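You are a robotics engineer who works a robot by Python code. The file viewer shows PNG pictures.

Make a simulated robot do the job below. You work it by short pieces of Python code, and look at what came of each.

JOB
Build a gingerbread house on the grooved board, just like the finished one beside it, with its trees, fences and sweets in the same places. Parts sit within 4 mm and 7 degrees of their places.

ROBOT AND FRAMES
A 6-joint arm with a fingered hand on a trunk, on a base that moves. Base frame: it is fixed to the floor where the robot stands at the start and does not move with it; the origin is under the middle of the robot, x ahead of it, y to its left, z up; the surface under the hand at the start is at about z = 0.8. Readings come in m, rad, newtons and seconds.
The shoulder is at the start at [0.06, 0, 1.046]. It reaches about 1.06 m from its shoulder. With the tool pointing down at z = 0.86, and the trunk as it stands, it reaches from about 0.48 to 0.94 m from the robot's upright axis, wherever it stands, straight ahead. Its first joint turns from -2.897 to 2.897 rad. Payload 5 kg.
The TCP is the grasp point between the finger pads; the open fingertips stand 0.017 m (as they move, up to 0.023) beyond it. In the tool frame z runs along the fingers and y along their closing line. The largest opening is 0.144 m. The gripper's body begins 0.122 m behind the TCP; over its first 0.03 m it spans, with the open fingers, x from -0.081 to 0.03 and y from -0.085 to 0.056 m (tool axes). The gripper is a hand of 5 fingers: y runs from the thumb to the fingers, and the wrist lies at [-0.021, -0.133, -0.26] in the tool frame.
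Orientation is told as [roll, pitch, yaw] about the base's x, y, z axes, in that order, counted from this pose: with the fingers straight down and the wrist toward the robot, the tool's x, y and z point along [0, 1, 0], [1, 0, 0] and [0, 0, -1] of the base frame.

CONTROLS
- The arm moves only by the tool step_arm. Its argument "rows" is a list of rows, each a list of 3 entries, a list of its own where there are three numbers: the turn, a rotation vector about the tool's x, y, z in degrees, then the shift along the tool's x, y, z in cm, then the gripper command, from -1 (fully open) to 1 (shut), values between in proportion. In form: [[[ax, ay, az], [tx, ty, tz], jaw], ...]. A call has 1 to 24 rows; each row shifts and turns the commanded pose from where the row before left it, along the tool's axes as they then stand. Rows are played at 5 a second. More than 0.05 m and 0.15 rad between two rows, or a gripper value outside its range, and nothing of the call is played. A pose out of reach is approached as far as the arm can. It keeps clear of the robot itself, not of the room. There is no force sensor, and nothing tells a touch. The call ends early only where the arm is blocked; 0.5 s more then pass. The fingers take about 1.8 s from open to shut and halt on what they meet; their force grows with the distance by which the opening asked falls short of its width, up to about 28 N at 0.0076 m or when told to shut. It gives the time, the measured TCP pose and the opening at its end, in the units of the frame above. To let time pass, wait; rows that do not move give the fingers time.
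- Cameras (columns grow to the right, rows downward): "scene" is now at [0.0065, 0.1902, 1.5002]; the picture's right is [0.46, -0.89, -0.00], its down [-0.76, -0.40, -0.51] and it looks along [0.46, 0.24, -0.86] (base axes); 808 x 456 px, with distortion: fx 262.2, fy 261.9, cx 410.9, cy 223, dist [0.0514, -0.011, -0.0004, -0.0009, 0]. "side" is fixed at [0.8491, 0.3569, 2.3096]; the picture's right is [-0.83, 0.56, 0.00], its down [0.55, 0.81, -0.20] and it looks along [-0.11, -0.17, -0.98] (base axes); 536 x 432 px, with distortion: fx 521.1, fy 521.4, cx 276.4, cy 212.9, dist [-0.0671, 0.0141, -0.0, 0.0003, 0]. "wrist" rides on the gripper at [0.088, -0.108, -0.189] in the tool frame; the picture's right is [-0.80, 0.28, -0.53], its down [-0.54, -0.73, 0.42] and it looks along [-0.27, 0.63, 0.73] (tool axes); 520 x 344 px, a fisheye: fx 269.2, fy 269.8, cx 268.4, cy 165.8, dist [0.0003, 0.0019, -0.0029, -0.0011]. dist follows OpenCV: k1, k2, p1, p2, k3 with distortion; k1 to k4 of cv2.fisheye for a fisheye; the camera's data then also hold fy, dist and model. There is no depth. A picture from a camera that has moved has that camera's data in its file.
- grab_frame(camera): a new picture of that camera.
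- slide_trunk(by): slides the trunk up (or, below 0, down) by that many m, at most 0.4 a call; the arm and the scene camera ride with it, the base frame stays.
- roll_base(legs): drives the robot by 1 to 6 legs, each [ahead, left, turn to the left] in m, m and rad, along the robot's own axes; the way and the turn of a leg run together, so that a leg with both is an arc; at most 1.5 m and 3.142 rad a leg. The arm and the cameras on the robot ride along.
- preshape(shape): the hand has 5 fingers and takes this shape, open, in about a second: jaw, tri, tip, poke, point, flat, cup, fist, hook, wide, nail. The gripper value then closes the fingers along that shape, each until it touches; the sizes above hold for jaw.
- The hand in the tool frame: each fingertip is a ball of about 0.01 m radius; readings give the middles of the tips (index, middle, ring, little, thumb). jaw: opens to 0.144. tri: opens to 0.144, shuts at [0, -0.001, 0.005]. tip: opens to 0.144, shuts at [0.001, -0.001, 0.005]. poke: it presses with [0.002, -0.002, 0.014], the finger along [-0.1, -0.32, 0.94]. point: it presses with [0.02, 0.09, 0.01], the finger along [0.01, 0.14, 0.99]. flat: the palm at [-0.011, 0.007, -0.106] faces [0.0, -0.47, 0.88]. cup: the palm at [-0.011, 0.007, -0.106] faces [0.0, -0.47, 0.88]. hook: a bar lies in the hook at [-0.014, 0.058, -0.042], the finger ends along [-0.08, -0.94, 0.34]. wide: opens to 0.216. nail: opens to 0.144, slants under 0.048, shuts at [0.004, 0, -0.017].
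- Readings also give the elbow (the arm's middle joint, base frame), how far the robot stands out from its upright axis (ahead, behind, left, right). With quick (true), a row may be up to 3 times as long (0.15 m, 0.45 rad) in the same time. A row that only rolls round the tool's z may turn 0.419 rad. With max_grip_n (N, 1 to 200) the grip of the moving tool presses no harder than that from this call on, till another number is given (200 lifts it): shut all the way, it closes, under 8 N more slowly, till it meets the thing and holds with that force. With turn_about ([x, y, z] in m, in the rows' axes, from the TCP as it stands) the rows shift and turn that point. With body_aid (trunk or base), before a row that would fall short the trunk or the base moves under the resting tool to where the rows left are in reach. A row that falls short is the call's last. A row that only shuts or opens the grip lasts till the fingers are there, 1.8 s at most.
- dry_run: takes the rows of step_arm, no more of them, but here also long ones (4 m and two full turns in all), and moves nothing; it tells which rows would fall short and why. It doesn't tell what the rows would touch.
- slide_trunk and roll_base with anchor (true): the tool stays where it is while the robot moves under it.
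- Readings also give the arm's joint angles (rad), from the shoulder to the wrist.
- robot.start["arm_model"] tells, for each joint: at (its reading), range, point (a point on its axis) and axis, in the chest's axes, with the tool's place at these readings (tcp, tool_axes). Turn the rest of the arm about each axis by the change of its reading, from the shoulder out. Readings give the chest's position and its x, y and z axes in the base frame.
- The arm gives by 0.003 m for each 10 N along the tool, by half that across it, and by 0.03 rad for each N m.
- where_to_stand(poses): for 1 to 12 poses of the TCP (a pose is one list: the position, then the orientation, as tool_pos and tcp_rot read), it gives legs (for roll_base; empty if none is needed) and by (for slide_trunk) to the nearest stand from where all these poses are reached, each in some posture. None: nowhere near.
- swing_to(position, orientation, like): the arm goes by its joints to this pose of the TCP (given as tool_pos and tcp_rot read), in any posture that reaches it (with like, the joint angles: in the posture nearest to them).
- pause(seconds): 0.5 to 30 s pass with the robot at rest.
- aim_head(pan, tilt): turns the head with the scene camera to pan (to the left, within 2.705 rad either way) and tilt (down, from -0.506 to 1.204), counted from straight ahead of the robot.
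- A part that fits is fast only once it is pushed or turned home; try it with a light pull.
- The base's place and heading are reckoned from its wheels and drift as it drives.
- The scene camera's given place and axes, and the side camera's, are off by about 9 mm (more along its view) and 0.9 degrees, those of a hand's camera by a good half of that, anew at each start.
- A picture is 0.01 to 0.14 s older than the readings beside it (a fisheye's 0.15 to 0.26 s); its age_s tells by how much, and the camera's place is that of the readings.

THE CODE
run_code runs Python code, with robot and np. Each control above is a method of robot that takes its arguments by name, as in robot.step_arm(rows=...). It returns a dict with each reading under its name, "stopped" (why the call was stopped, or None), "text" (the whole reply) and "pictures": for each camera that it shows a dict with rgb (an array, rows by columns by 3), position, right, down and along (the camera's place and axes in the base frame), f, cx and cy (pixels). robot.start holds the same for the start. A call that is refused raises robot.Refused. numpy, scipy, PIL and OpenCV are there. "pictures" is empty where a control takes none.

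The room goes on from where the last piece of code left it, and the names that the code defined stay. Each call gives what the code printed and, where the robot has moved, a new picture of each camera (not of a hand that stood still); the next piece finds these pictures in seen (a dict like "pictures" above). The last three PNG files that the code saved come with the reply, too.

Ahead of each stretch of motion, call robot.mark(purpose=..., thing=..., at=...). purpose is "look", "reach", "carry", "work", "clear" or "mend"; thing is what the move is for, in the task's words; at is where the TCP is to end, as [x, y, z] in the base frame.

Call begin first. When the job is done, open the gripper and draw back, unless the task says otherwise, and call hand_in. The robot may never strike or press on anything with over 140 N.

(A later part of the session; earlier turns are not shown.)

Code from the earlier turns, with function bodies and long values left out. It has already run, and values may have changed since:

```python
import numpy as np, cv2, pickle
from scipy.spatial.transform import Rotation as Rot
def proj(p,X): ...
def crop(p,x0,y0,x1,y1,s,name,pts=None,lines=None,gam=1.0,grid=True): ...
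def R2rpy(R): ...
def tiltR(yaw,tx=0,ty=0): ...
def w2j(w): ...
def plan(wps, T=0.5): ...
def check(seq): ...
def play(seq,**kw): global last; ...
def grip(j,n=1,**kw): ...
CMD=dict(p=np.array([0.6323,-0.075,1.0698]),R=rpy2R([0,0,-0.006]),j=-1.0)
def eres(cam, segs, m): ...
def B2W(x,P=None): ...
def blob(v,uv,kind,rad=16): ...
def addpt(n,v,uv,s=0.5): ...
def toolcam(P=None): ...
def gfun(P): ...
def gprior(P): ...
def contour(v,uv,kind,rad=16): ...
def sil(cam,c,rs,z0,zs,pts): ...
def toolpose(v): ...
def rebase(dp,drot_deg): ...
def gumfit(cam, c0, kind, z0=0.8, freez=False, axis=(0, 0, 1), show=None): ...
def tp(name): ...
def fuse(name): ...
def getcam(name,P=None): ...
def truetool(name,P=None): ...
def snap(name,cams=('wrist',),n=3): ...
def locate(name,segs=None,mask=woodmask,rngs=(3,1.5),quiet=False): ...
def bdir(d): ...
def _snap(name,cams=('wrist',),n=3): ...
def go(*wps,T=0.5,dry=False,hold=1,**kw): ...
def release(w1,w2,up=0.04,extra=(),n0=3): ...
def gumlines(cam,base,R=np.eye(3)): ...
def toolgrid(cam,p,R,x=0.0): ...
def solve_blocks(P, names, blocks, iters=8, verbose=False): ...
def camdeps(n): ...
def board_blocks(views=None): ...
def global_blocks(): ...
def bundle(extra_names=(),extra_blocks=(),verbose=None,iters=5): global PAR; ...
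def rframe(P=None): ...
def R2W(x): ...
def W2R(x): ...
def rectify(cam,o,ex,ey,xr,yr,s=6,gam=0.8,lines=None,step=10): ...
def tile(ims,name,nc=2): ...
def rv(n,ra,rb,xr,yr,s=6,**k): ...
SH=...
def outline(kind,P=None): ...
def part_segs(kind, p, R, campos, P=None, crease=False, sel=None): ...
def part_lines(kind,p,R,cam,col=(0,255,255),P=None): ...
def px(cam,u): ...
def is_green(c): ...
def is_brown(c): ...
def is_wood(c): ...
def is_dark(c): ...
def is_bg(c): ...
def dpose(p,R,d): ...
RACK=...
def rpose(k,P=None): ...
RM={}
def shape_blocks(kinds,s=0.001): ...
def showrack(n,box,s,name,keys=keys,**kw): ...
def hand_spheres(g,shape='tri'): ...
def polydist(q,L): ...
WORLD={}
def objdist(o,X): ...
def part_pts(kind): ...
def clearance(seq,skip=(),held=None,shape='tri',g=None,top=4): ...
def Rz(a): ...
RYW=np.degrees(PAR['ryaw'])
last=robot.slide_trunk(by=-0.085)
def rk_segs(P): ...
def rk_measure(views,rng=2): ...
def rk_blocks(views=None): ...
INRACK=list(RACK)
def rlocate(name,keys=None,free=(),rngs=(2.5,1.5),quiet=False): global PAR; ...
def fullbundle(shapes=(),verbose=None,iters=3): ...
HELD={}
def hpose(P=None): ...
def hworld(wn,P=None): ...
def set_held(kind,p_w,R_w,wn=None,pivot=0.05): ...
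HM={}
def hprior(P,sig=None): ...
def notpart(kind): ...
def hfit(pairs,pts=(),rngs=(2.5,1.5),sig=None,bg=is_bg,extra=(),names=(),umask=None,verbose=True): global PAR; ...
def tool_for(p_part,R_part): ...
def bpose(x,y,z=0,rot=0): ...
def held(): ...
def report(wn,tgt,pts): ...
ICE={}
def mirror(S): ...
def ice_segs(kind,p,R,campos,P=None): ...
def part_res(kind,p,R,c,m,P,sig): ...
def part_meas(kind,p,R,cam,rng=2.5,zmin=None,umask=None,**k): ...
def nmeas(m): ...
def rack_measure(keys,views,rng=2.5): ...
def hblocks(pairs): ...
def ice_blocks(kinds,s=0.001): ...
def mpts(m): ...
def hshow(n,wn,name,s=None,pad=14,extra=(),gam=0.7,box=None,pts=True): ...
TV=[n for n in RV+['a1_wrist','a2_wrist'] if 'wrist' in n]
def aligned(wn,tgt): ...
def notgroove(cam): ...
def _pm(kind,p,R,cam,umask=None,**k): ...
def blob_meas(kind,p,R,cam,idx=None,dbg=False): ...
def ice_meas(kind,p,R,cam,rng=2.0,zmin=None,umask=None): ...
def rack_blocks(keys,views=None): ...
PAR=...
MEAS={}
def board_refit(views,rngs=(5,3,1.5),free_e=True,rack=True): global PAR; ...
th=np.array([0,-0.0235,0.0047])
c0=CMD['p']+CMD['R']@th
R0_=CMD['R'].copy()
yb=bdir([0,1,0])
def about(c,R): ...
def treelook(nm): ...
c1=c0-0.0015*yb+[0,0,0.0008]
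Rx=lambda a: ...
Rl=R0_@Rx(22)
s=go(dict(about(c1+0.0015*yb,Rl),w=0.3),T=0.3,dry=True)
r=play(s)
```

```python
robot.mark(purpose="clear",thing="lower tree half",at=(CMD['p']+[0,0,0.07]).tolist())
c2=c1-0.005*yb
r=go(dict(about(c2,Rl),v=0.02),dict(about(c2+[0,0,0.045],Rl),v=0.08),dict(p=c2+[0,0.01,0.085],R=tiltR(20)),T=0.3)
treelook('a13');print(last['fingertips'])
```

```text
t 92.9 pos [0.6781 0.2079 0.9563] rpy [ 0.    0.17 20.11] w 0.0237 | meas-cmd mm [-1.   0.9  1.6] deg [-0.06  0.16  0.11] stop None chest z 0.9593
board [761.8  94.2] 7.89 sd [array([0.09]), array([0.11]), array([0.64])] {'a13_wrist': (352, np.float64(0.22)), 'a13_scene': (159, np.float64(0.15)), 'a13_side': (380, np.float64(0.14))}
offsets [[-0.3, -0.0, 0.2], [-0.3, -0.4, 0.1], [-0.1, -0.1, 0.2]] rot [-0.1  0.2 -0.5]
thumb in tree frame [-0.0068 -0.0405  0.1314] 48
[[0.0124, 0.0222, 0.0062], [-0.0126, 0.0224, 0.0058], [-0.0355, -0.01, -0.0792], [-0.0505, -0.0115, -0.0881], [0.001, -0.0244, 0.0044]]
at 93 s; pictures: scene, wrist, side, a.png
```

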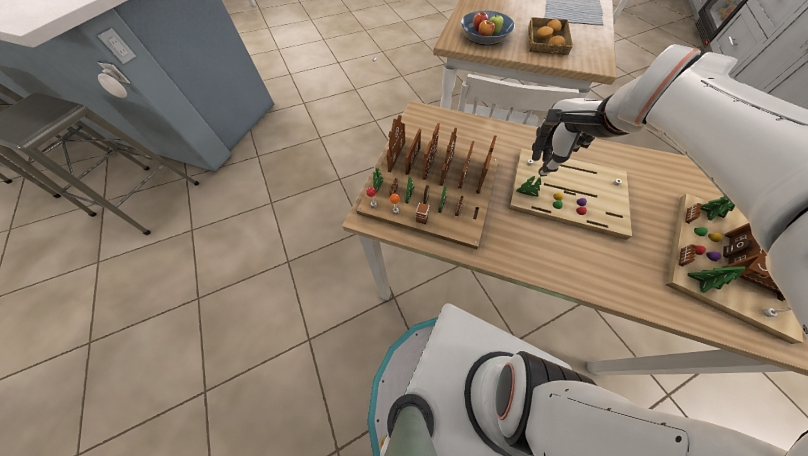

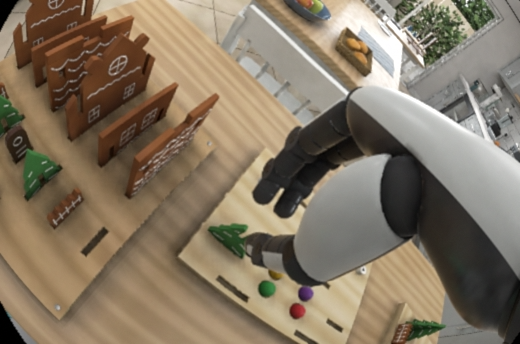

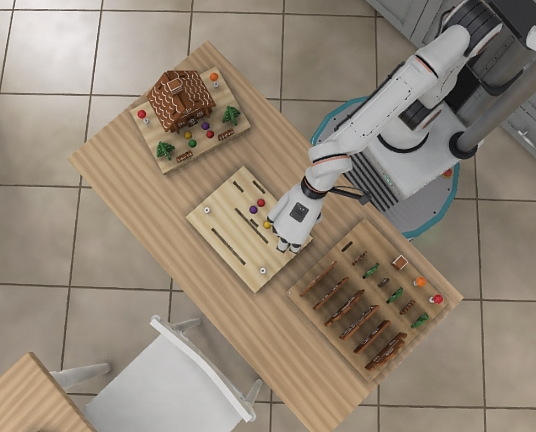

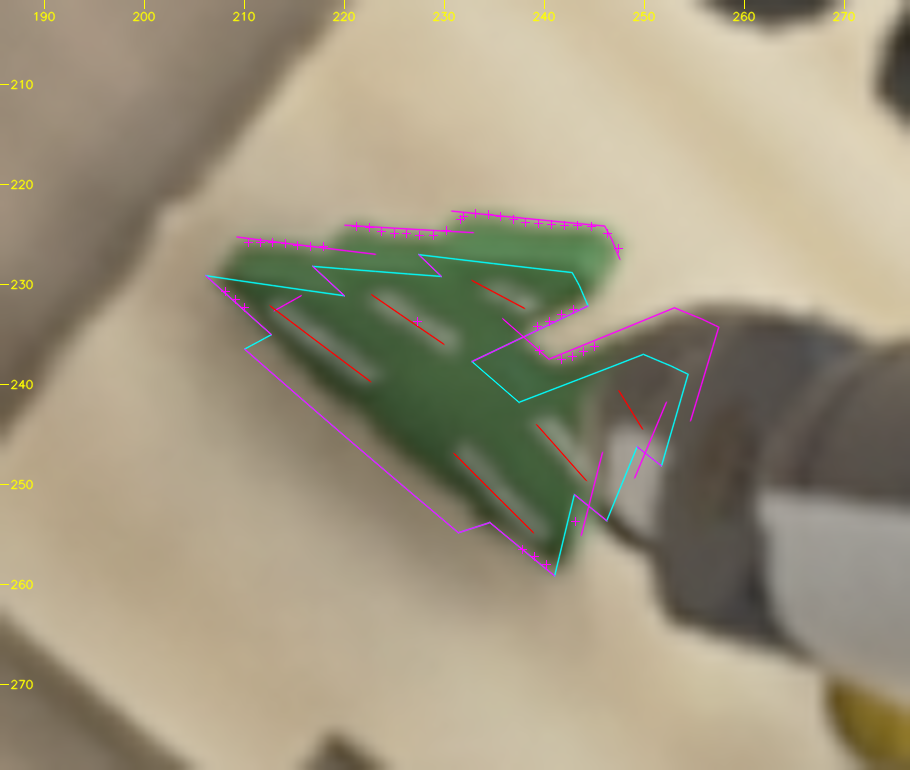

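```python
def sync_world():
    for n,q in dict(gR=(.03,-.066),gP=(.03,-.036),gY=(-.03,-.036),gG=(-.03,-.066)).items(): WORLD[n]=('sph',B2W([*q,.006]),.011)
    for n,s_ in (('sL',-1),('sR',1)): WORLD[n]=('sph',B2W([s_*.12,.065,.006]),.01)
    for k,(kind,x,y,z,rot) in PLACED.items(): WORLD[k]=(kind,*bpose(x,y,z,rot))
    for k in INRACK: WORLD[k]=(RACK[k][0],*rpose(k))
PLACED={'AL':('A',-PAR['xT'],PAR['yT'],0,0)};sync_world()
# use the good side views of the big plates
for n in ['a5_wrist','a10_wrist','a13_wrist']: rack_measure(INRACK,[n],2);rk_measure([n])
PAR=solve_blocks(PAR,['r_'+k for k in INRACK],rack_blocks(INRACK),verbose=True)
pT,RT=rpose('T2');Rg=tiltR(RYW+90);pg=pT+[0,0,0.061]
robot.mark(purpose="reach",thing="upper tree half",at=pg.tolist())
last=robot.preshape(shape='tip');CMD['j']=-1.0;print(last['fingertips'],last['width'])
s=go(dict(p=[0.59,0.33,0.965],R=tiltR(70),j=w2j(0.06)),dict(p=pg+[0,0,0.06],R=Rg,j=w2j(0.022)),dict(p=pg+[0,0,0.035],v=0.08),dry=True);clearance(s,shape='tip')
r=play(s);print(r['fingertips'])
V=snap('b1',n=2);rlocate('b1_wrist');showrack('b1_wrist',(190,130,330,270),7,'a.png',['F1','T2','Dr'])
```

```text
r_F1 [-0.14 -0.67 -1.34  1.29  0.24 -0.88] +- [0.08 0.22 0.25 8.98 2.82 3.51]
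  r_T2 [-0.04 -0.17  0.13  2.63 -1.14 -0.91] +- [0.09 0.16 0.15 4.33 2.27 4.87]
  r_Dr [ 0.27  0.04 -0.07 -2.87 -0.9   1.4 ] +- [0.13 0.4  0.31 9.46 2.86 7.47]
  r_T3 [-0.29  0.2  -0.24  4.59  1.43  5.29] +- [0.12 0.31 0.21 6.84 2.4  6.76]
  r_F2 [-0.75 -1.03 -0.34  7.63 -0.07  2.89] +- [ 0.24  0.39  0.38 11.3   2.99  7.15]
  r_T4 [-0.2   0.12 -0.3   8.75 -0.16  3.57] +- [0.17 0.44 0.28 7.9  2.67 7.09]
  r_R1 [-0.45 -0.52  0.65 -1.34  3.3   0.58] +- [0.09 0.1  0.09 1.22 1.3  0.58]
  r_S1 [0.04 0.18 0.35 1.61 1.02 7.27] +- [0.1  0.16 0.16 2.88 2.07 1.19]
  r_G1 [-0.11  0.69  2.    0.79  1.89 -0.37] +- [0.09 0.17 0.14 2.07 1.6  1.6 ]
  r_R2 [-0.3   0.5   0.23 -7.1   3.46 -1.52] +- [0.18 0.4  0.23 4.64 2.51 2.9 ]
  r_S2 [ -0.17  -0.     0.1  -15.81  -0.45   2.8 ] +- [0.22 0.45 0.25 7.38 2.77 4.24]
  r_G2 [ 0.07  2.    0.37 -1.6   1.04  0.67] +- [0.17 0.31 0.28 3.42 2.49 2.37]
[[0.0013, 0.0825, 0.0037], [-0.0137, -0.0059, -0.0611], [-0.0355, -0.01, -0.0792], [-0.0505, -0.0115, -0.0881], [-0.0003, -0.0814, 0.0039]] 0.1362
{'n': 15, 'err': np.float64(0.0), 'sv': np.float64(0.073), 'dq': np.float64(0.16), 'q': array([-0.41,  0.01,  0.  ,  1.99,  0.37,  1.26, -1.99])}
clear: [('T2', np.float64(13.1), 14.5, [0.0, -22.0, 5.0]), ('R1', np.float64(27.4), 4.5, [2.0, 58.0, 5.0]), ('Dr', np.float64(37.8), 14.5, [2.0, 20.0, 5.0]), ('G1', np.float64(51.0), 14.5, [-58.0, 5.0, -70.0])]
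t 97.4 pos [0.5559 0.4005 0.9165] rpy [ 0.06  0.06 98.09] w 0.0213 | meas-cmd mm [-1.6  1.3  0.9] deg [-0.06  0.05  0.05] stop None chest z 0.9593
[[0.0015, 0.0209, 0.0061], [-0.0115, -0.0049, -0.0673], [-0.0355, -0.01, -0.0792], [-0.0505, -0.0115, -0.0881], [0.0005, -0.0232, 0.004]]
b1_wrist {'F1': 15, 'T2': 29, 'Dr': 28, 'T3': 37, 'F2': 14, 'T4': 63, 'S1': 72, 'G1': 55} [ 0.4 -1.1 -0.8 -1.1  0.3  0.9] true-cmd [ 0.4 -0.  -0.1] [-0.12  0.02  0.15]
at 97 s; pictures: scene, wrist, side, a.png
```

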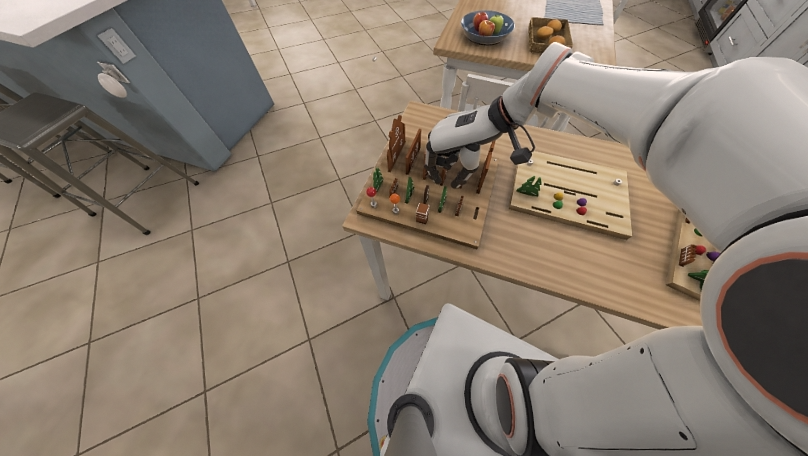

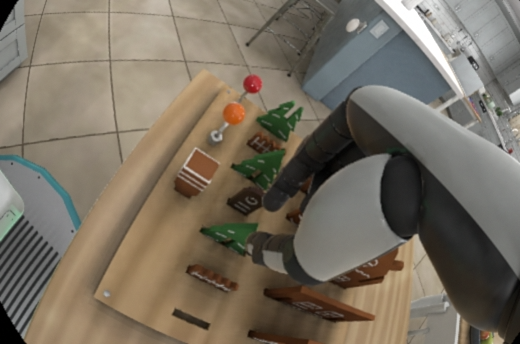

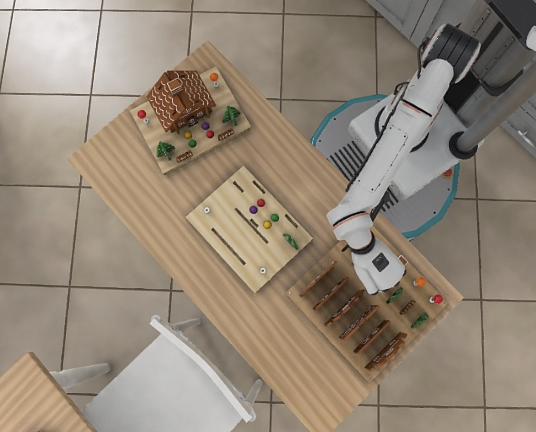

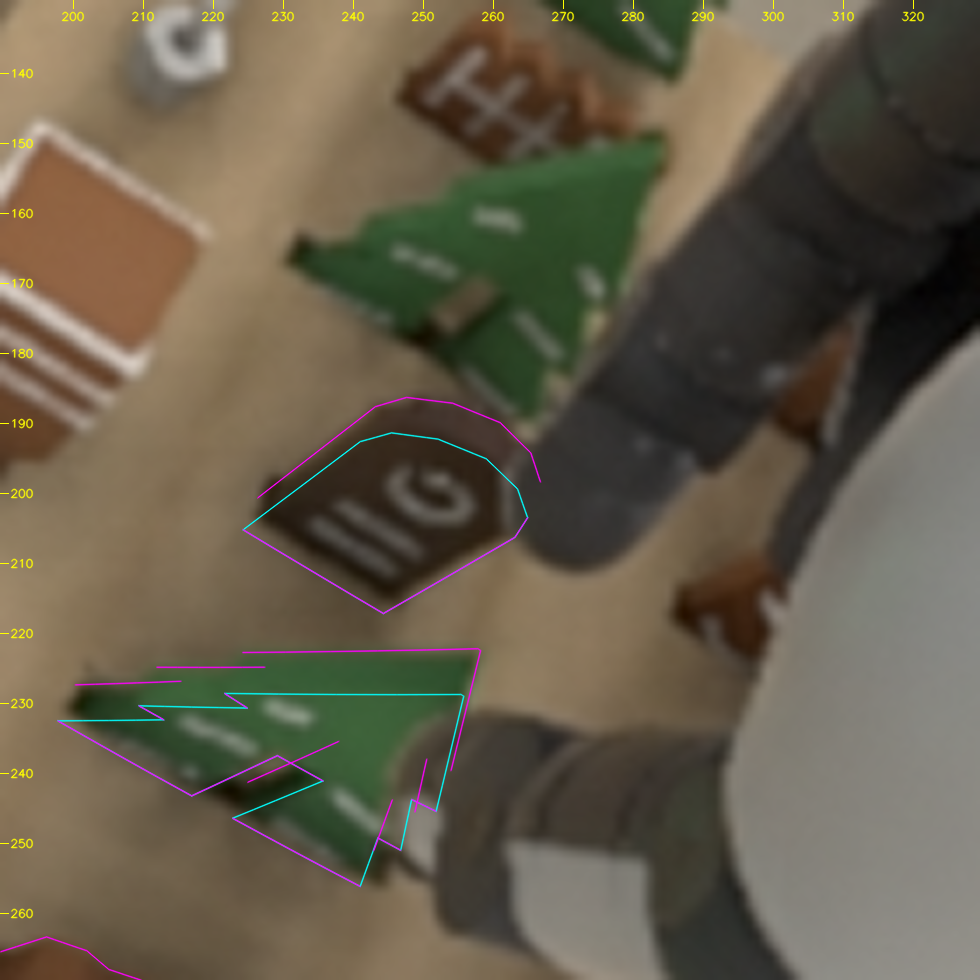

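```python
pg=pT+[0,0,0.060]-Rg@[0.0008,0,0]
r=go(dict(p=pg,v=0.06,j=w2j(0.017)),hold=0)
r=grip(1.0,max_grip_n=6);print(r['fingertips'])
set_held('B',*rpose('T2'),pivot=0.055);INRACK.remove('T2');del WORLD['T2']
robot.mark(purpose="carry",thing="upper tree half",at=B2W([-PAR['xT'],PAR['yT'],0.086]).tolist())
r=go(dict(p=CMD['p']+[0,0,0.02],v=0.04),dict(p=CMD['p']+[0,0,0.055],v=0.1));print(r['fingertips'])
V=snap('b2',('wrist','scene'),n=3);rlocate('b2_wrist');PAR['e_b2_scene']=PAR['e_a13_scene'].copy()
hfit([('b2_wrist','b2_wrist'),('b2_scene','b2_wrist')],rngs=(5,3,1.5))
hshow('b2_wrist','b2_wrist','a.png');hshow('b2_scene','b2_wrist','b.png');print()
```

```text
t 99.1 pos [0.5573 0.4002 0.8798] rpy [ 0.06  0.06 98.09] w 0.016 | meas-cmd mm [-1.   0.9  0.2] deg [-0.06  0.05  0.05] stop None chest z 0.9593
t 100.4 pos [0.5566 0.3988 0.8796] rpy [ 0.06  0.06 98.09] w 0.0005 | meas-cmd mm [-1.7 -0.5  0. ] deg [-0.06  0.05  0.05] stop None chest z 0.9593
[[0.0021, 0.0101, 0.0056], [-0.0134, -0.0057, -0.075], [-0.0353, -0.0095, -0.0849], [-0.0506, -0.0094, -0.0941], [0.0001, -0.0137, 0.0039]]
t 102.4 pos [0.5552 0.3992 0.9341] rpy [ 0.06  0.06 98.09] w 0.0006 | meas-cmd mm [-3.1 -0.1 -0.5] deg [-0.06  0.05  0.05] stop None chest z 0.9593
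[[0.0021, 0.0101, 0.0056], [-0.0123, -0.0027, -0.0828], [-0.0366, -0.0075, -0.0927], [-0.0523, -0.0064, -0.1], [0.0001, -0.0137, 0.0039]]
b2_wrist {'F1': 24, 'Dr': 21, 'T3': 32, 'F2': 17, 'T4': 61, 'S1': 69, 'G1': 48, 'R2': 8} [ 1.7 -0.8 -0.7 -0.1 -0.9 -0.4] true-cmd [-0.4 -1.  -0.5] [-0.08 -0.04  0.04]
h [-0.1  0.6 -2.6] [-1.6  0.   1.4] sd [0.2 0.3 0.6] [0.2 0.3 0.3] {'b2_wrist': (72, np.float64(0.22)), 'b2_scene': (33, np.float64(0.34))}
at 102 s; pictures: scene, wrist, side, a.png, b.png
```

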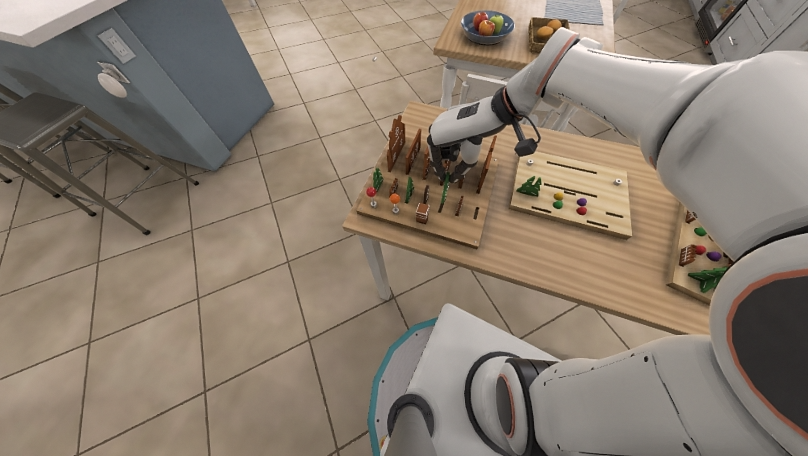

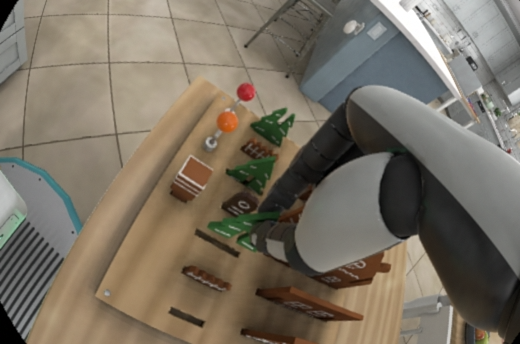

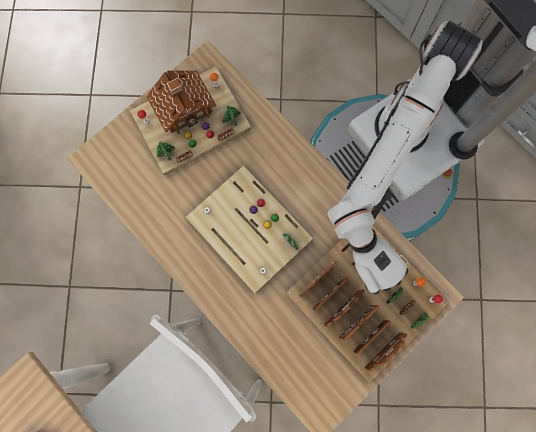

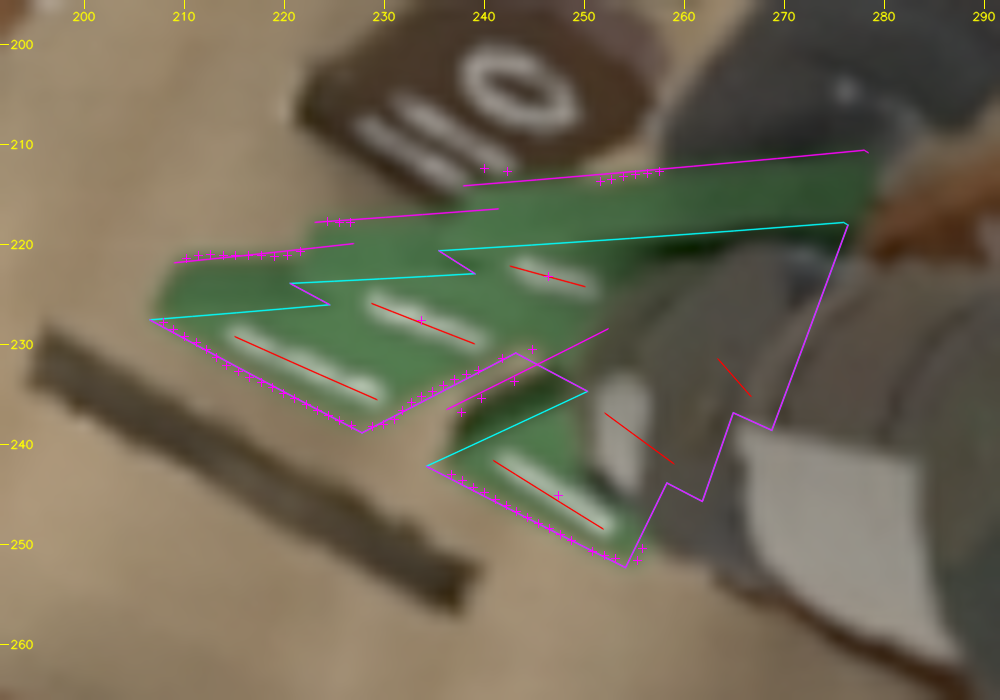

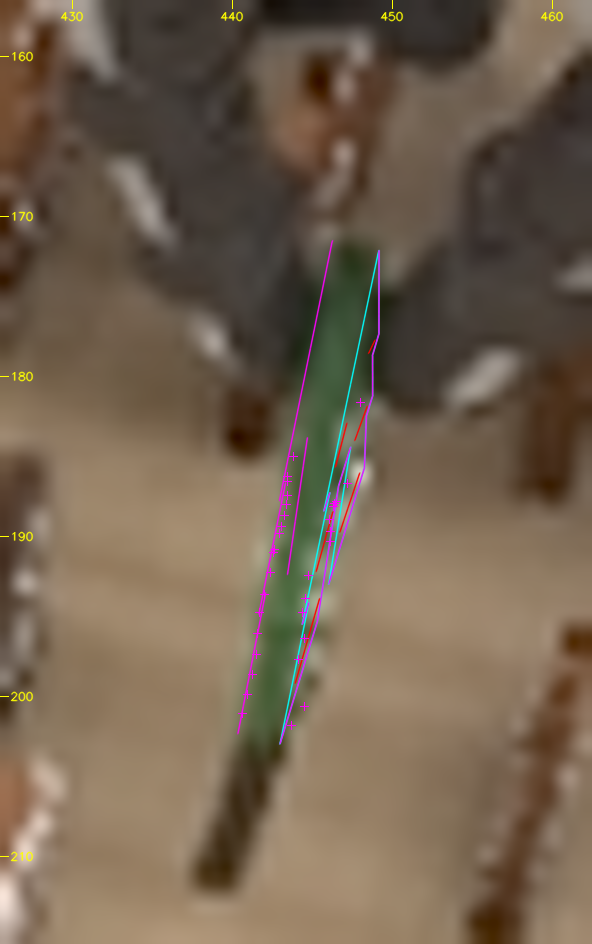

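```python
SH['B']=[(3.8,24.5),(3.8,-7),(5.5,-10),(30,-10),(19.3,14.4),(24.2,14.5),(14.9,35.8),(18.8,36.2),(0.2,75.1)];PAR['sh_B']=np.array(SH['B']).ravel()*1e-3
rack_measure(['T3'],TV+['b1_wrist','b2_wrist','a13_wrist'],1.5)
for k in [k for k in RM if k[0] in('T2','T1')]: del RM[k]
def resid(n,wn):
    m=HM[n];c=getcam(n);p,R=hworld(wn);r=eres(c,part_segs(HELD['kind'],p,R,c['position'],sel=m['sel']),m)-PAR['bias']*100
    print({int(i):(int((m['i']==i).sum()),round(float(np.median(r[m['i']==i])),2)) for i in np.unique(m['i'])})
    if 'ice' in m and len(m['ice']['bi']):
        S=ice_segs(HELD['kind'],p,R,c['position']);print(m['ice']['bi'],(m['ice']['buv']-proj(c,[(S[i][0]+S[i][1])/2 for i in m['ice']['bi']])).round(2).tolist())
for sz in (0.0004,0.003):
    PAR['h']=np.zeros(6);PAR['h'][1]=-0.001
    hfit([('b2_wrist','b2_wrist')],rngs=(3,2,1.5),sig=np.array([.002,.002,sz,.09,.05,.09]));resid('b2_wrist','b2_wrist')
    hshow('b2_wrist','b2_wrist','a.png' if sz<0.001 else 'b.png',box=(200,205,285,260),s=14)
```

```text
h [-1.  -0.8 -0. ] [-1.3  0.1  1.4] sd [0.2 0.2 0.4] [0.2 0.3 0.3] {'b2_wrist': (73, np.float64(0.23))}
{0: (2, -0.48), 1: (1, -0.42), 2: (16, 0.01), 3: (2, 0.51), 9: (7, -0.28), 11: (4, -0.11), 13: (10, 0.02), 14: (18, 0.16), 15: (1, 0.01), 16: (11, -0.37), 17: (1, -1.2)}
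[0 4 5] [[0.85, -0.12], [-0.02, -0.32], [0.02, -0.09]]
h [-0.9 -0.7 -0.1] [-1.3  0.1  1.4] sd [0.5 0.6 1.4] [0.2 0.3 0.3] {'b2_wrist': (73, np.float64(0.23))}
{0: (2, -0.48), 1: (1, -0.42), 2: (16, 0.01), 3: (2, 0.52), 9: (7, -0.28), 11: (4, -0.11), 13: (10, 0.02), 14: (18, 0.16), 15: (1, 0.06), 16: (11, -0.37), 17: (1, -1.2)}
[0 4 5] [[0.86, -0.12], [-0.02, -0.31], [0.02, -0.09]]
at 102 s; pictures: a.png, b.png
```

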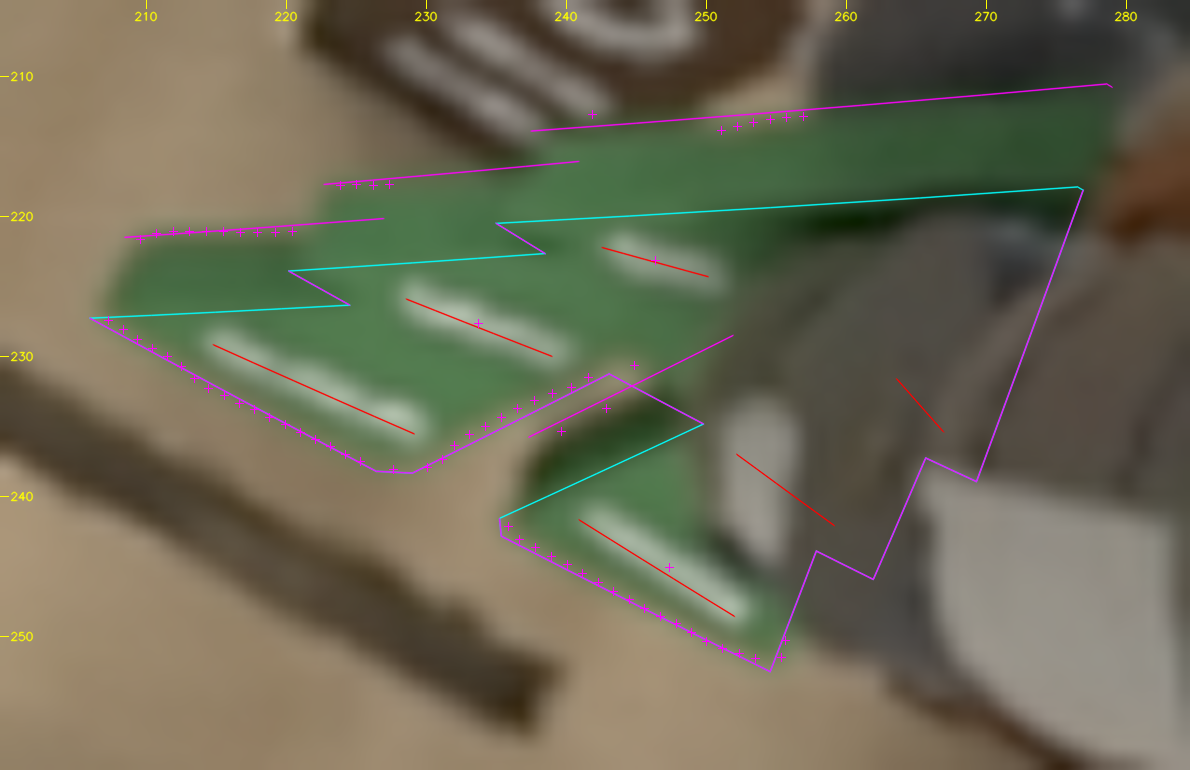

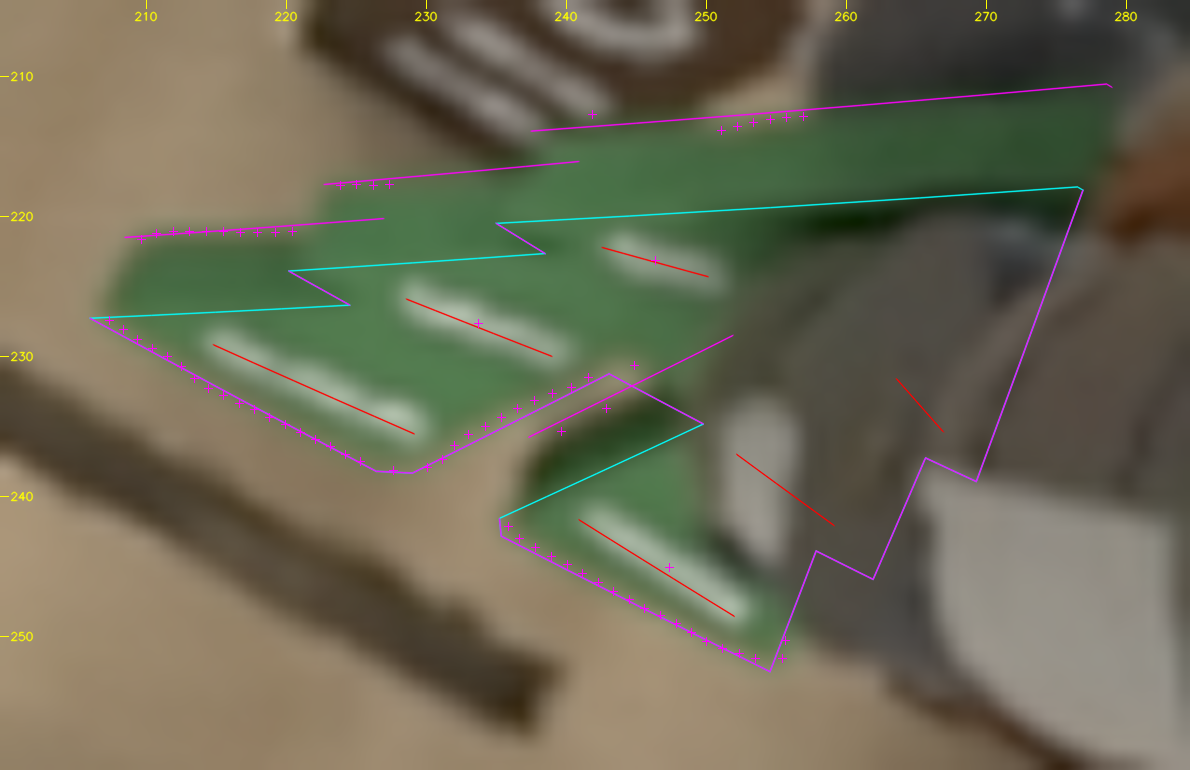

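```python
sh=PAR['sh_B'].reshape(-1,2).copy();sh[0,0]=sh[1,0]=.0042;sh[2,0]=.0062;PAR['sh_B']=sh.ravel();SH['B']=[tuple(x) for x in sh*1000]
hfit([('b2_wrist','b2_wrist')],rngs=(1.5,),sig=np.array([.002,.002,.0005,.09,.05,.09]))
TGT=bpose(-PAR['xT']-0.0002,PAR['yT']-0.0002,0.010,90);pt,Rt=tool_for(*TGT);print(pt,np.degrees(R2rpy(Rt)))
s=go(dict(p=[0.59,0.27,0.965]),dict(p=pt+[-0.01,0.01,0.082],R=Rt),dict(p=pt+[0,0,0.075],v=0.1),dict(p=pt+[0,0,0.040],v=0.06),dry=True);clearance(s,held=held(),shape='tip')
r=play(s)
V=snap('b3',('wrist','scene'),n=3);MEAS['b3_wrist']=locate('b3_wrist');rlocate('b3_wrist');locate('b3_wrist');print(truetool('b3_wrist')[0]-CMD['p'])
hfit([('b3_wrist','b3_wrist'),('b2_wrist','b2_wrist')],rngs=(2,1.5),sig=np.array([.002,.002,.0005,.09,.05,.09]));resid('b3_wrist','b3_wrist')
report('b3_wrist',TGT,[(0,0,-10),(0,0,25)])
c=getcam('b3_wrist');hshow('b3_wrist','b3_wrist','a.png',extra=part_lines('A',*WORLD['AL'][1:],c,(255,255,0)),pad=25);hshow('b3_scene','b3_wrist','b.png',extra=part_lines('A',*WORLD['AL'][1:],getcam('b3_scene'),(255,255,0)));print()
```

```text
h [-1.  -0.8  0. ] [-1.3 -0.   1.4] sd [0.2 0.2 0.5] [0.2 0.3 0.3] {'b2_wrist': (71, np.float64(0.19))}
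[0.6985 0.1994 0.8898] [ 0.1027 -1.1125 96.5403]
{'n': 12, 'err': np.float64(0.0), 'sv': np.float64(0.113), 'dq': np.float64(0.11), 'q': array([ 0.06,  0.29,  0.  ,  1.62,  0.15,  1.7 , -2.44])}
clear: [('AL', np.float64(-0.1), 8.0, 'part'), ('F1', np.float64(21.5), 1.5, 'part'), ('R1', np.float64(24.1), 3.0, 'part'), ('chim', np.float64(33.0), 0.0, 'part')]
t 105.9 pos [0.6978 0.2006 0.9299] rpy [ 0.29 -1.26 96.72] w 0.0005 | meas-cmd mm [-0.7  1.2  0.1] deg [0.13 0.2  0.18] stop None chest z 0.9593
b3_wrist 364 0.18 [ 2.1 -0.6 -0.2 -1.4 -3.   2.1]
b3_wrist {'F1': 26, 'Dr': 21, 'T3': 25, 'T4': 34, 'R1': 19, 'S1': 16, 'G1': 44, 'R2': 25, 'S2': 12, 'G2': 22} [ 1.9 -1.1 -0.8 -2.9 -3.5 -1.4] true-cmd [ 1.   0.2 -1.3] [-0.12  0.03  0.13]
b3_wrist 365 0.18 [ 2.1 -0.6 -0.2 -1.5 -3.   2.1]
[ 0.0012  0.0007 -0.0007]
h [-1.  -0.8  0. ] [-1.2  0.   1.4] sd [0.2 0.2 0.5] [0.2 0.3 0.3] {'b3_wrist': (9, np.float64(0.83)), 'b2_wrist': (71, np.float64(0.2))}
{2: (1, 0.04), 11: (3, -1.26), 13: (5, 0.58)}
offsets [[1.2, 0.4, 39.3], [1.2, 0.4, 39.3]] rot [-0.   0.1  0.3]
at 106 s; pictures: scene, wrist, side, a.png, b.png
```

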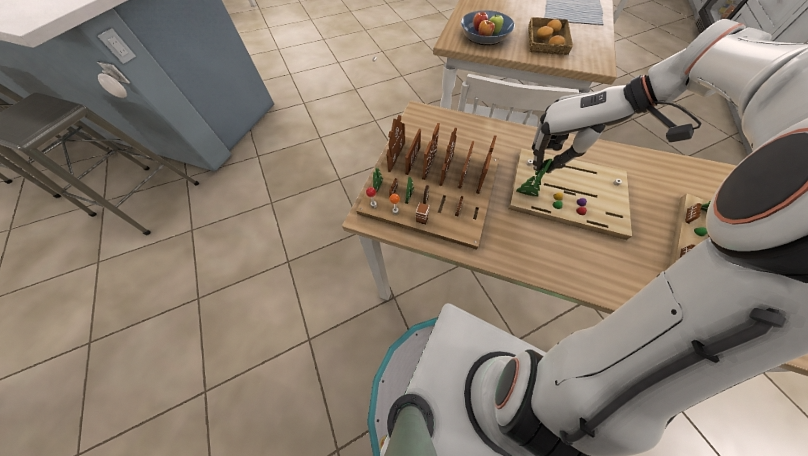

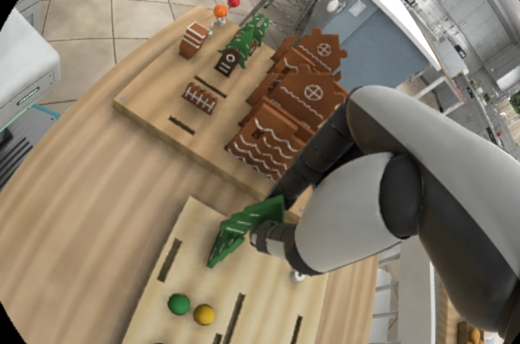

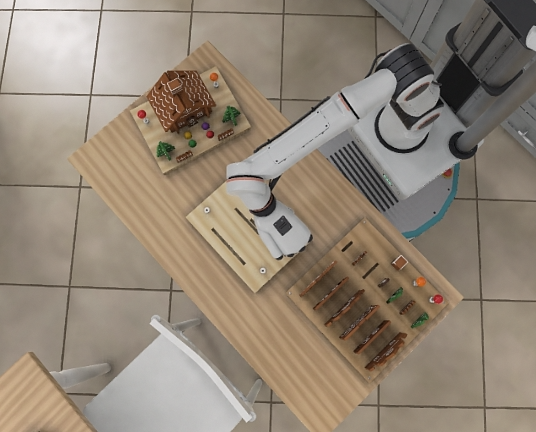

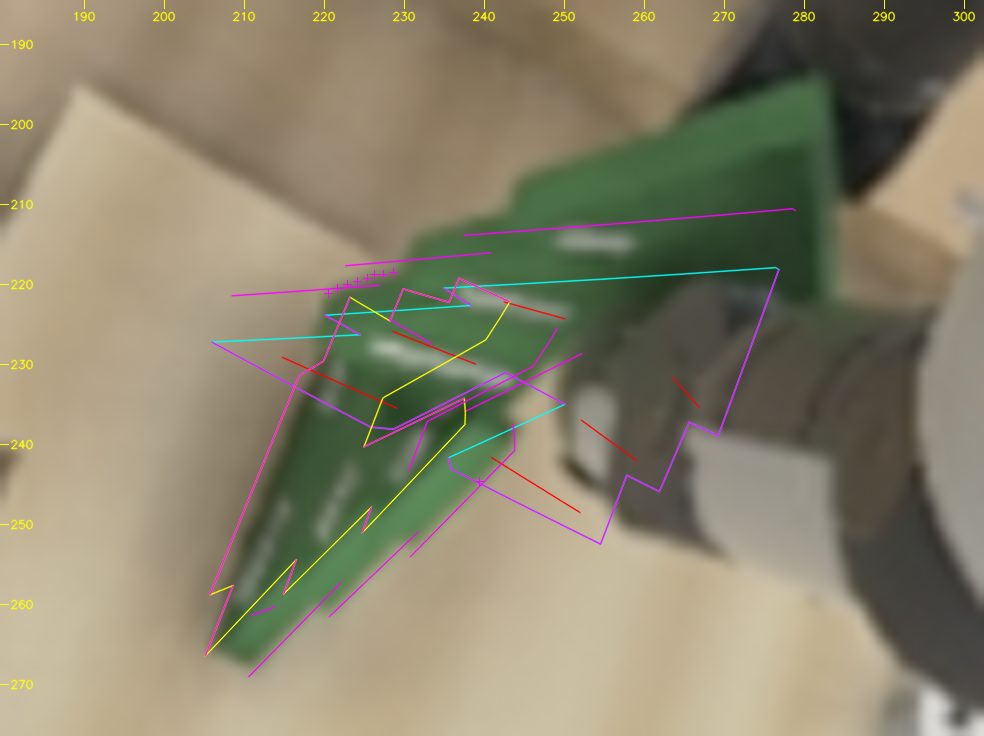

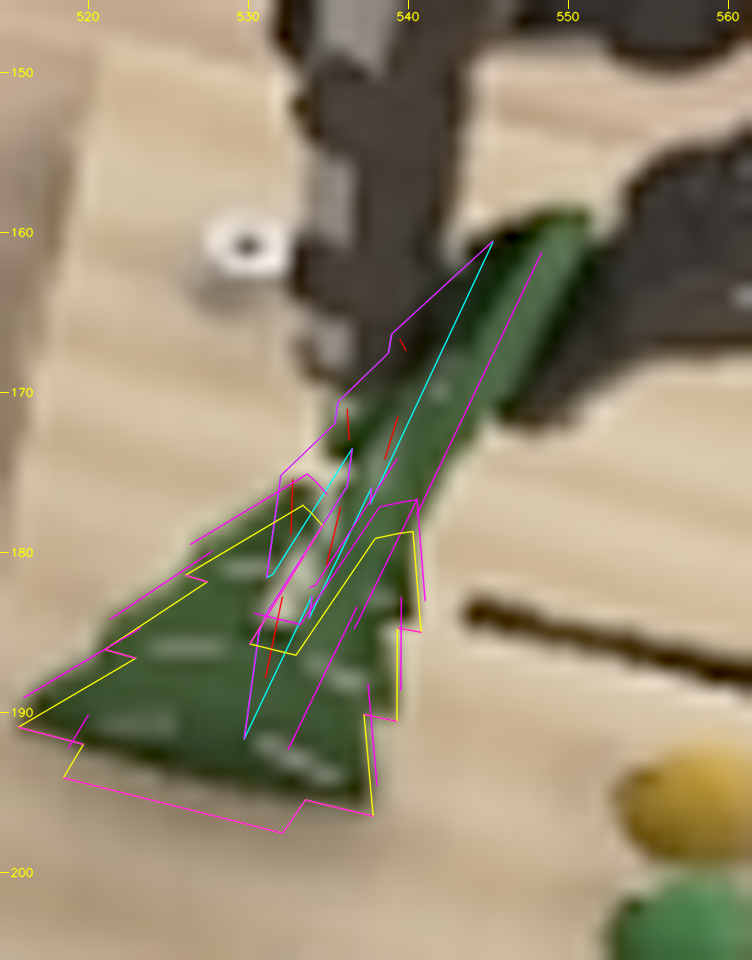

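```python
w='b3_wrist';V=snap('b3',('scene','side'),n=2);PAR['e_b3_scene']=PAR['e_a13_scene'].copy();locate('b3_scene')
f=lambda X,Y:np.array([190+(X-84)/8,190+(Y-44)/8])
S=ICE['B'](PAR);ctr=lambda i:((S[i,0]+S[i,2])*500,-3.6,(S[i,1]+S[i,3])*500)
pts=[(w,w,(0,3.5,75),f(825,72)),(w,w,ctr(5),f(596,242)),(w,w,ctr(4),f(512,303)),(w,w,ctr(3),f(446,363)),(w,w,(-30,3.5,-10),f(325,290)),('b3_scene',w,(0,0,75),np.array([549.8,158.4]))]
hb2=PAR['h'].copy()
hfit([(w,w)],pts=pts,rngs=(2,1.5),sig=np.array([.01,.002,.02,.3,.3,.2]));resid(w,w)
report(w,TGT,[(0,0,-10),(-30,0,-10),(30,0,-10),(0,0,25),(0,0,75)]);print(last['fingertips'])
hp,hR=hpose();print([(1000*hR.T@(np.array(last['fingertips'][i])-hp)).round(1) for i in (0,4)])
c=getcam(w);hshow(w,w,'a.png',extra=part_lines('A',*WORLD['AL'][1:],c,(255,255,0)),pad=25);hshow('b3_scene',w,'b.png',extra=part_lines('A',*WORLD['AL'][1:],getcam('b3_scene'),(255,255,0)));crop(c,195,185,300,275,11,'c.png',gam=0.6);print()
```

```text
b3_scene 166 0.13 [ 0.4 -0.2 -0.1  0.2 -0.1  0.1]
h [-7.9  0.4 21. ] [ -1.  -11.9   4.9] sd [0.4 0.8 0.9] [0.5 0.4 1.8] {'b3_wrist': (52, np.float64(0.17))}
{7: (9, 0.25), 9: (19, -0.0), 11: (10, -0.14), 13: (9, 0.22), 16: (5, 0.16)}
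[4 5] [[-1.06, -0.13], [-0.11, 0.07]]
offsets [[7.7, 1.8, 61.7], [8.4, -0.1, 55.6], [7.0, 3.8, 67.9], [0.5, 1.6, 61.0], [-9.7, 1.2, 59.9]] rot [  0.1 -11.8   3.8]
[[0.0023, 0.0091, 0.0056], [-0.0123, -0.0027, -0.0828], [-0.0366, -0.0075, -0.0927], [-0.0523, -0.0064, -0.1], [0.0001, -0.0137, 0.0039]]
[array([ 2.6,  8.9, 32.6]), array([  3.1, -14. ,  33.6])]
at 106 s; pictures: a.png, b.png, c.png
```

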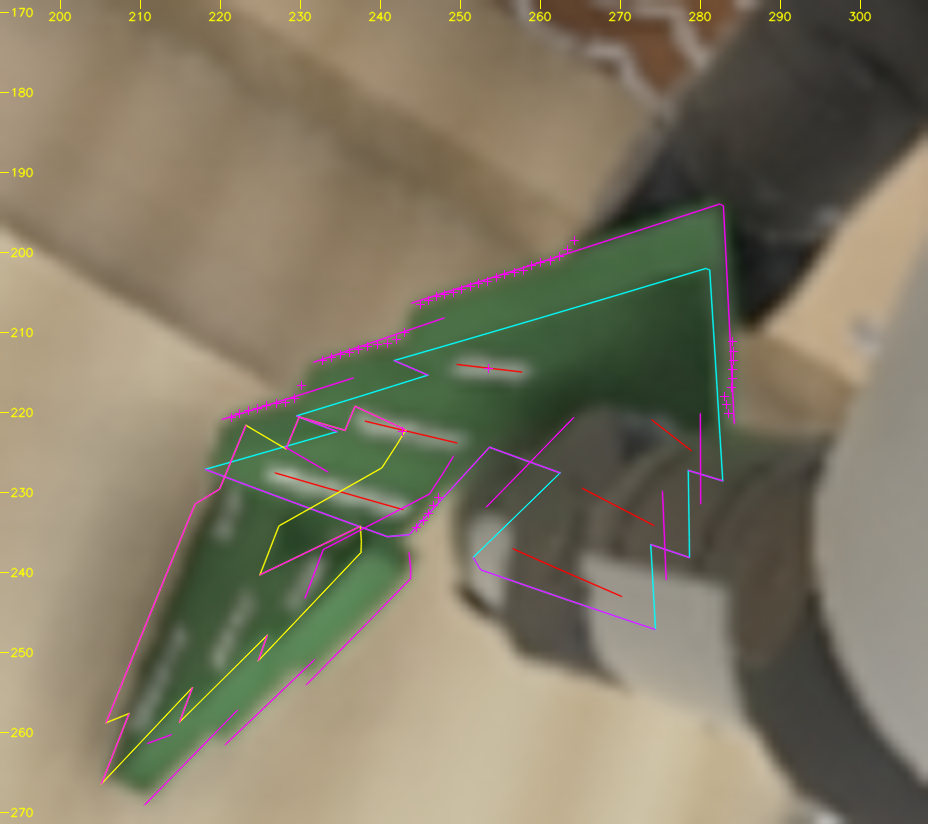

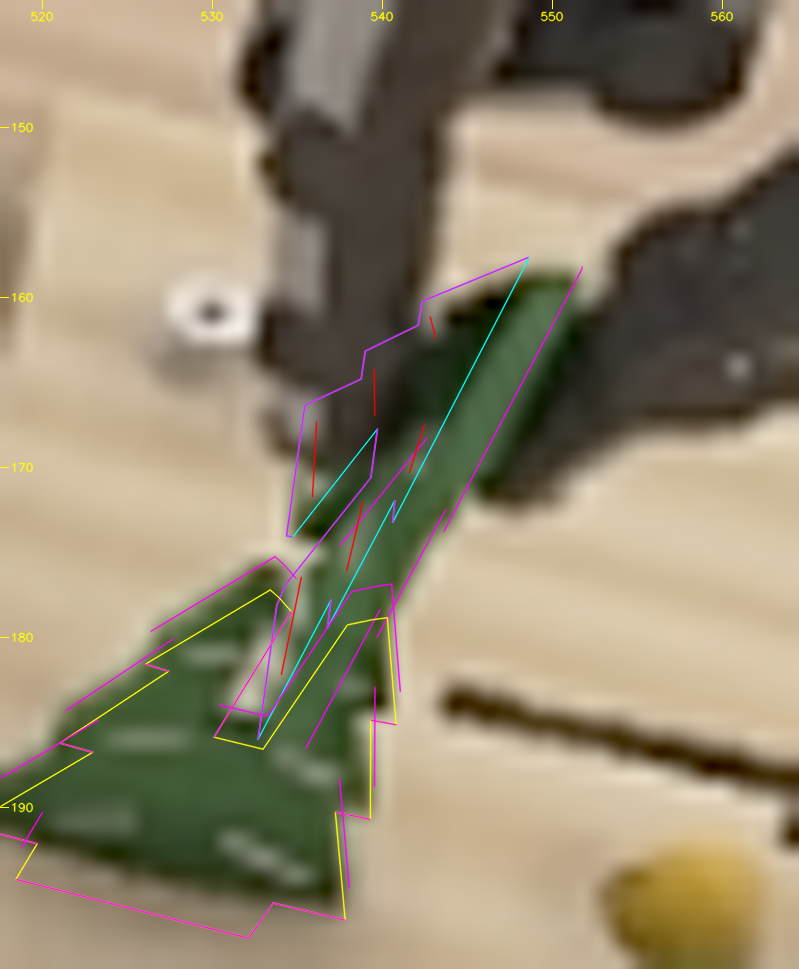

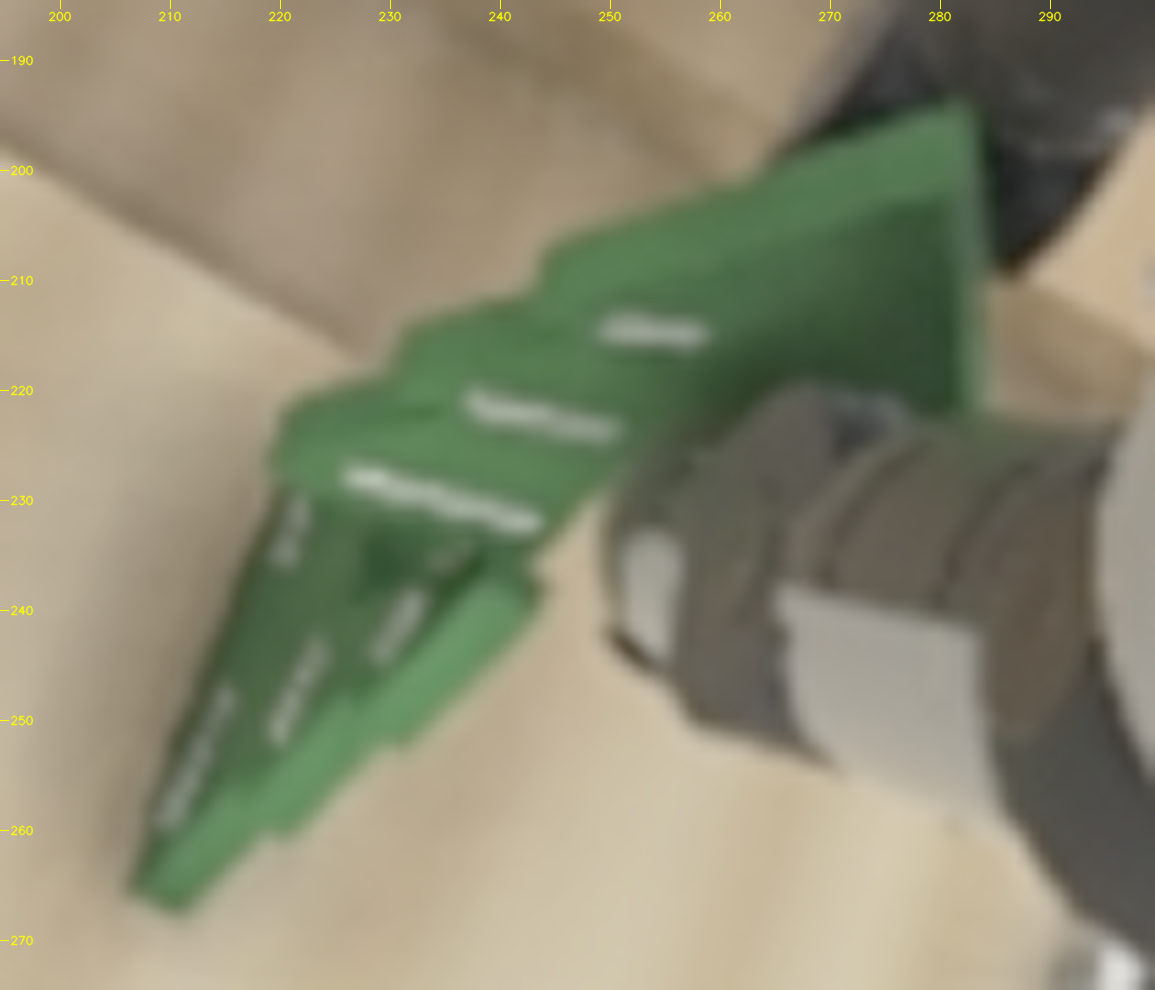

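```python
def go(*wps,T=0.5,dry=False,hold=1,chk=None,**kw):
    seq=plan(wps,T);c=check(seq);seq=seq+[seq[-1]]*hold
    if chk is not None:
        chk=dict(chk);mn=chk.pop('min',0.003);d=clearance(seq,**chk)
        if d<mn and not dry: raise Exception('clearance %.4f'%d)
    if dry: print(c);return seq
    if c['err']>0.002: raise Exception('IK '+str(c))
    return play(seq,**kw)
pa,Ra=aligned('b3_wrist',TGT);print(pa,np.degrees(R2rpy(Ra)))
robot.mark(purpose="mend",thing="upper tree half",at=(pa+[0,0,0.036]).tolist())
r=go(dict(p=CMD['p']+[0,0,0.016],v=0.03),dict(p=pa+[0,0,0.078],R=Ra,t=0.7),T=0.3);print(r['fingertips'])
w='b4_wrist';V=snap('b4',('wrist','scene','side'),n=3);PAR['e_b4_scene']=PAR['e_b3_scene'].copy();rlocate(w);board_refit([w,'b4_scene','b4_side'],rngs=(3,1.5));sync_world()
hfit([(w,w)],rngs=(3,2,1.5),sig=np.array([.01,.001,.02,.3,.3,.2]));resid(w,w)
TGT=bpose(-PAR['xT'],PAR['yT'],0.010,90);report(w,TGT,[(0,0,-10),(-30,0,-10),(30,0,-10),(0,0,25),(0,0,75)])
hp,hR=hpose();print([(1000*hR.T@(np.array(last['fingertips'][i])-hp)).round(1) for i in (0,4)])
c=getcam(w);hshow(w,w,'a.png',extra=part_lines('A',*WORLD['AL'][1:],c,(255,255,0)),box=(185,185,300,285));hshow('b4_scene',w,'b.png',extra=part_lines('A',*WORLD['AL'][1:],getcam('b4_scene'),(255,255,0)),box=(510,145,565,205));print()
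```

```text
[0.7008 0.1979 0.868 ] [11.9061 -0.3522 92.6147]
t 107.8 pos [0.6997 0.1995 0.9459] rpy [12.09 -0.17 92.93] w 0.0005 | meas-cmd mm [-1.1  1.6 -0.1] deg [-0.19  0.17  0.32] stop None chest z 0.9617
[[0.0023, 0.0091, 0.0056], [-0.0123, -0.0027, -0.0828], [-0.0366, -0.0075, -0.0927], [-0.0523, -0.0064, -0.1], [0.0001, -0.0137, 0.0039]]
b4_wrist {'F1': 22, 'Dr': 22, 'T3': 24, 'T4': 28, 'R1': 41, 'S1': 16, 'G1': 42, 'R2': 39, 'S2': 12, 'G2': 54} [ 1.7  0.4  0.1  2.1 -3.  -1.4] true-cmd [ 0.9  0.8 -0.4] [-0.07 -0.01  0.23]
board [762.   93.7] 7.87 sd [array([0.12]), array([0.17]), array([0.91])] {'b4_wrist': (333, np.float64(0.19)), 'b4_scene': (168, np.float64(0.18)), 'b4_side': (232, np.float64(0.1))}
h [-7.7 -0.1 21.4] [ -1.8 -11.4   2.3] sd [0.4 0.7 0.9] [0.4 0.4 1.6] {'b4_wrist': (60, np.float64(0.18))}
{7: (11, 0.2), 9: (16, -0.04), 11: (10, -0.11), 13: (9, 0.15), 14: (14, 0.06)}
[3 4 5] [[0.32, -0.45], [-0.98, -0.43], [-0.16, 0.04]]
offsets [[-1.1, -0.9, 79.4], [-1.1, 0.5, 79.5], [-1.2, -2.2, 79.3], [-0.9, -0.2, 79.4], [-0.7, 0.8, 79.4]] rot [-1.2  0.3 -2.6]
[array([ 2.2,  9.9, 32.4]), array([  3.7, -13. ,  33.1])]
at 108 s; pictures: scene, wrist, side, a.png, b.png
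```

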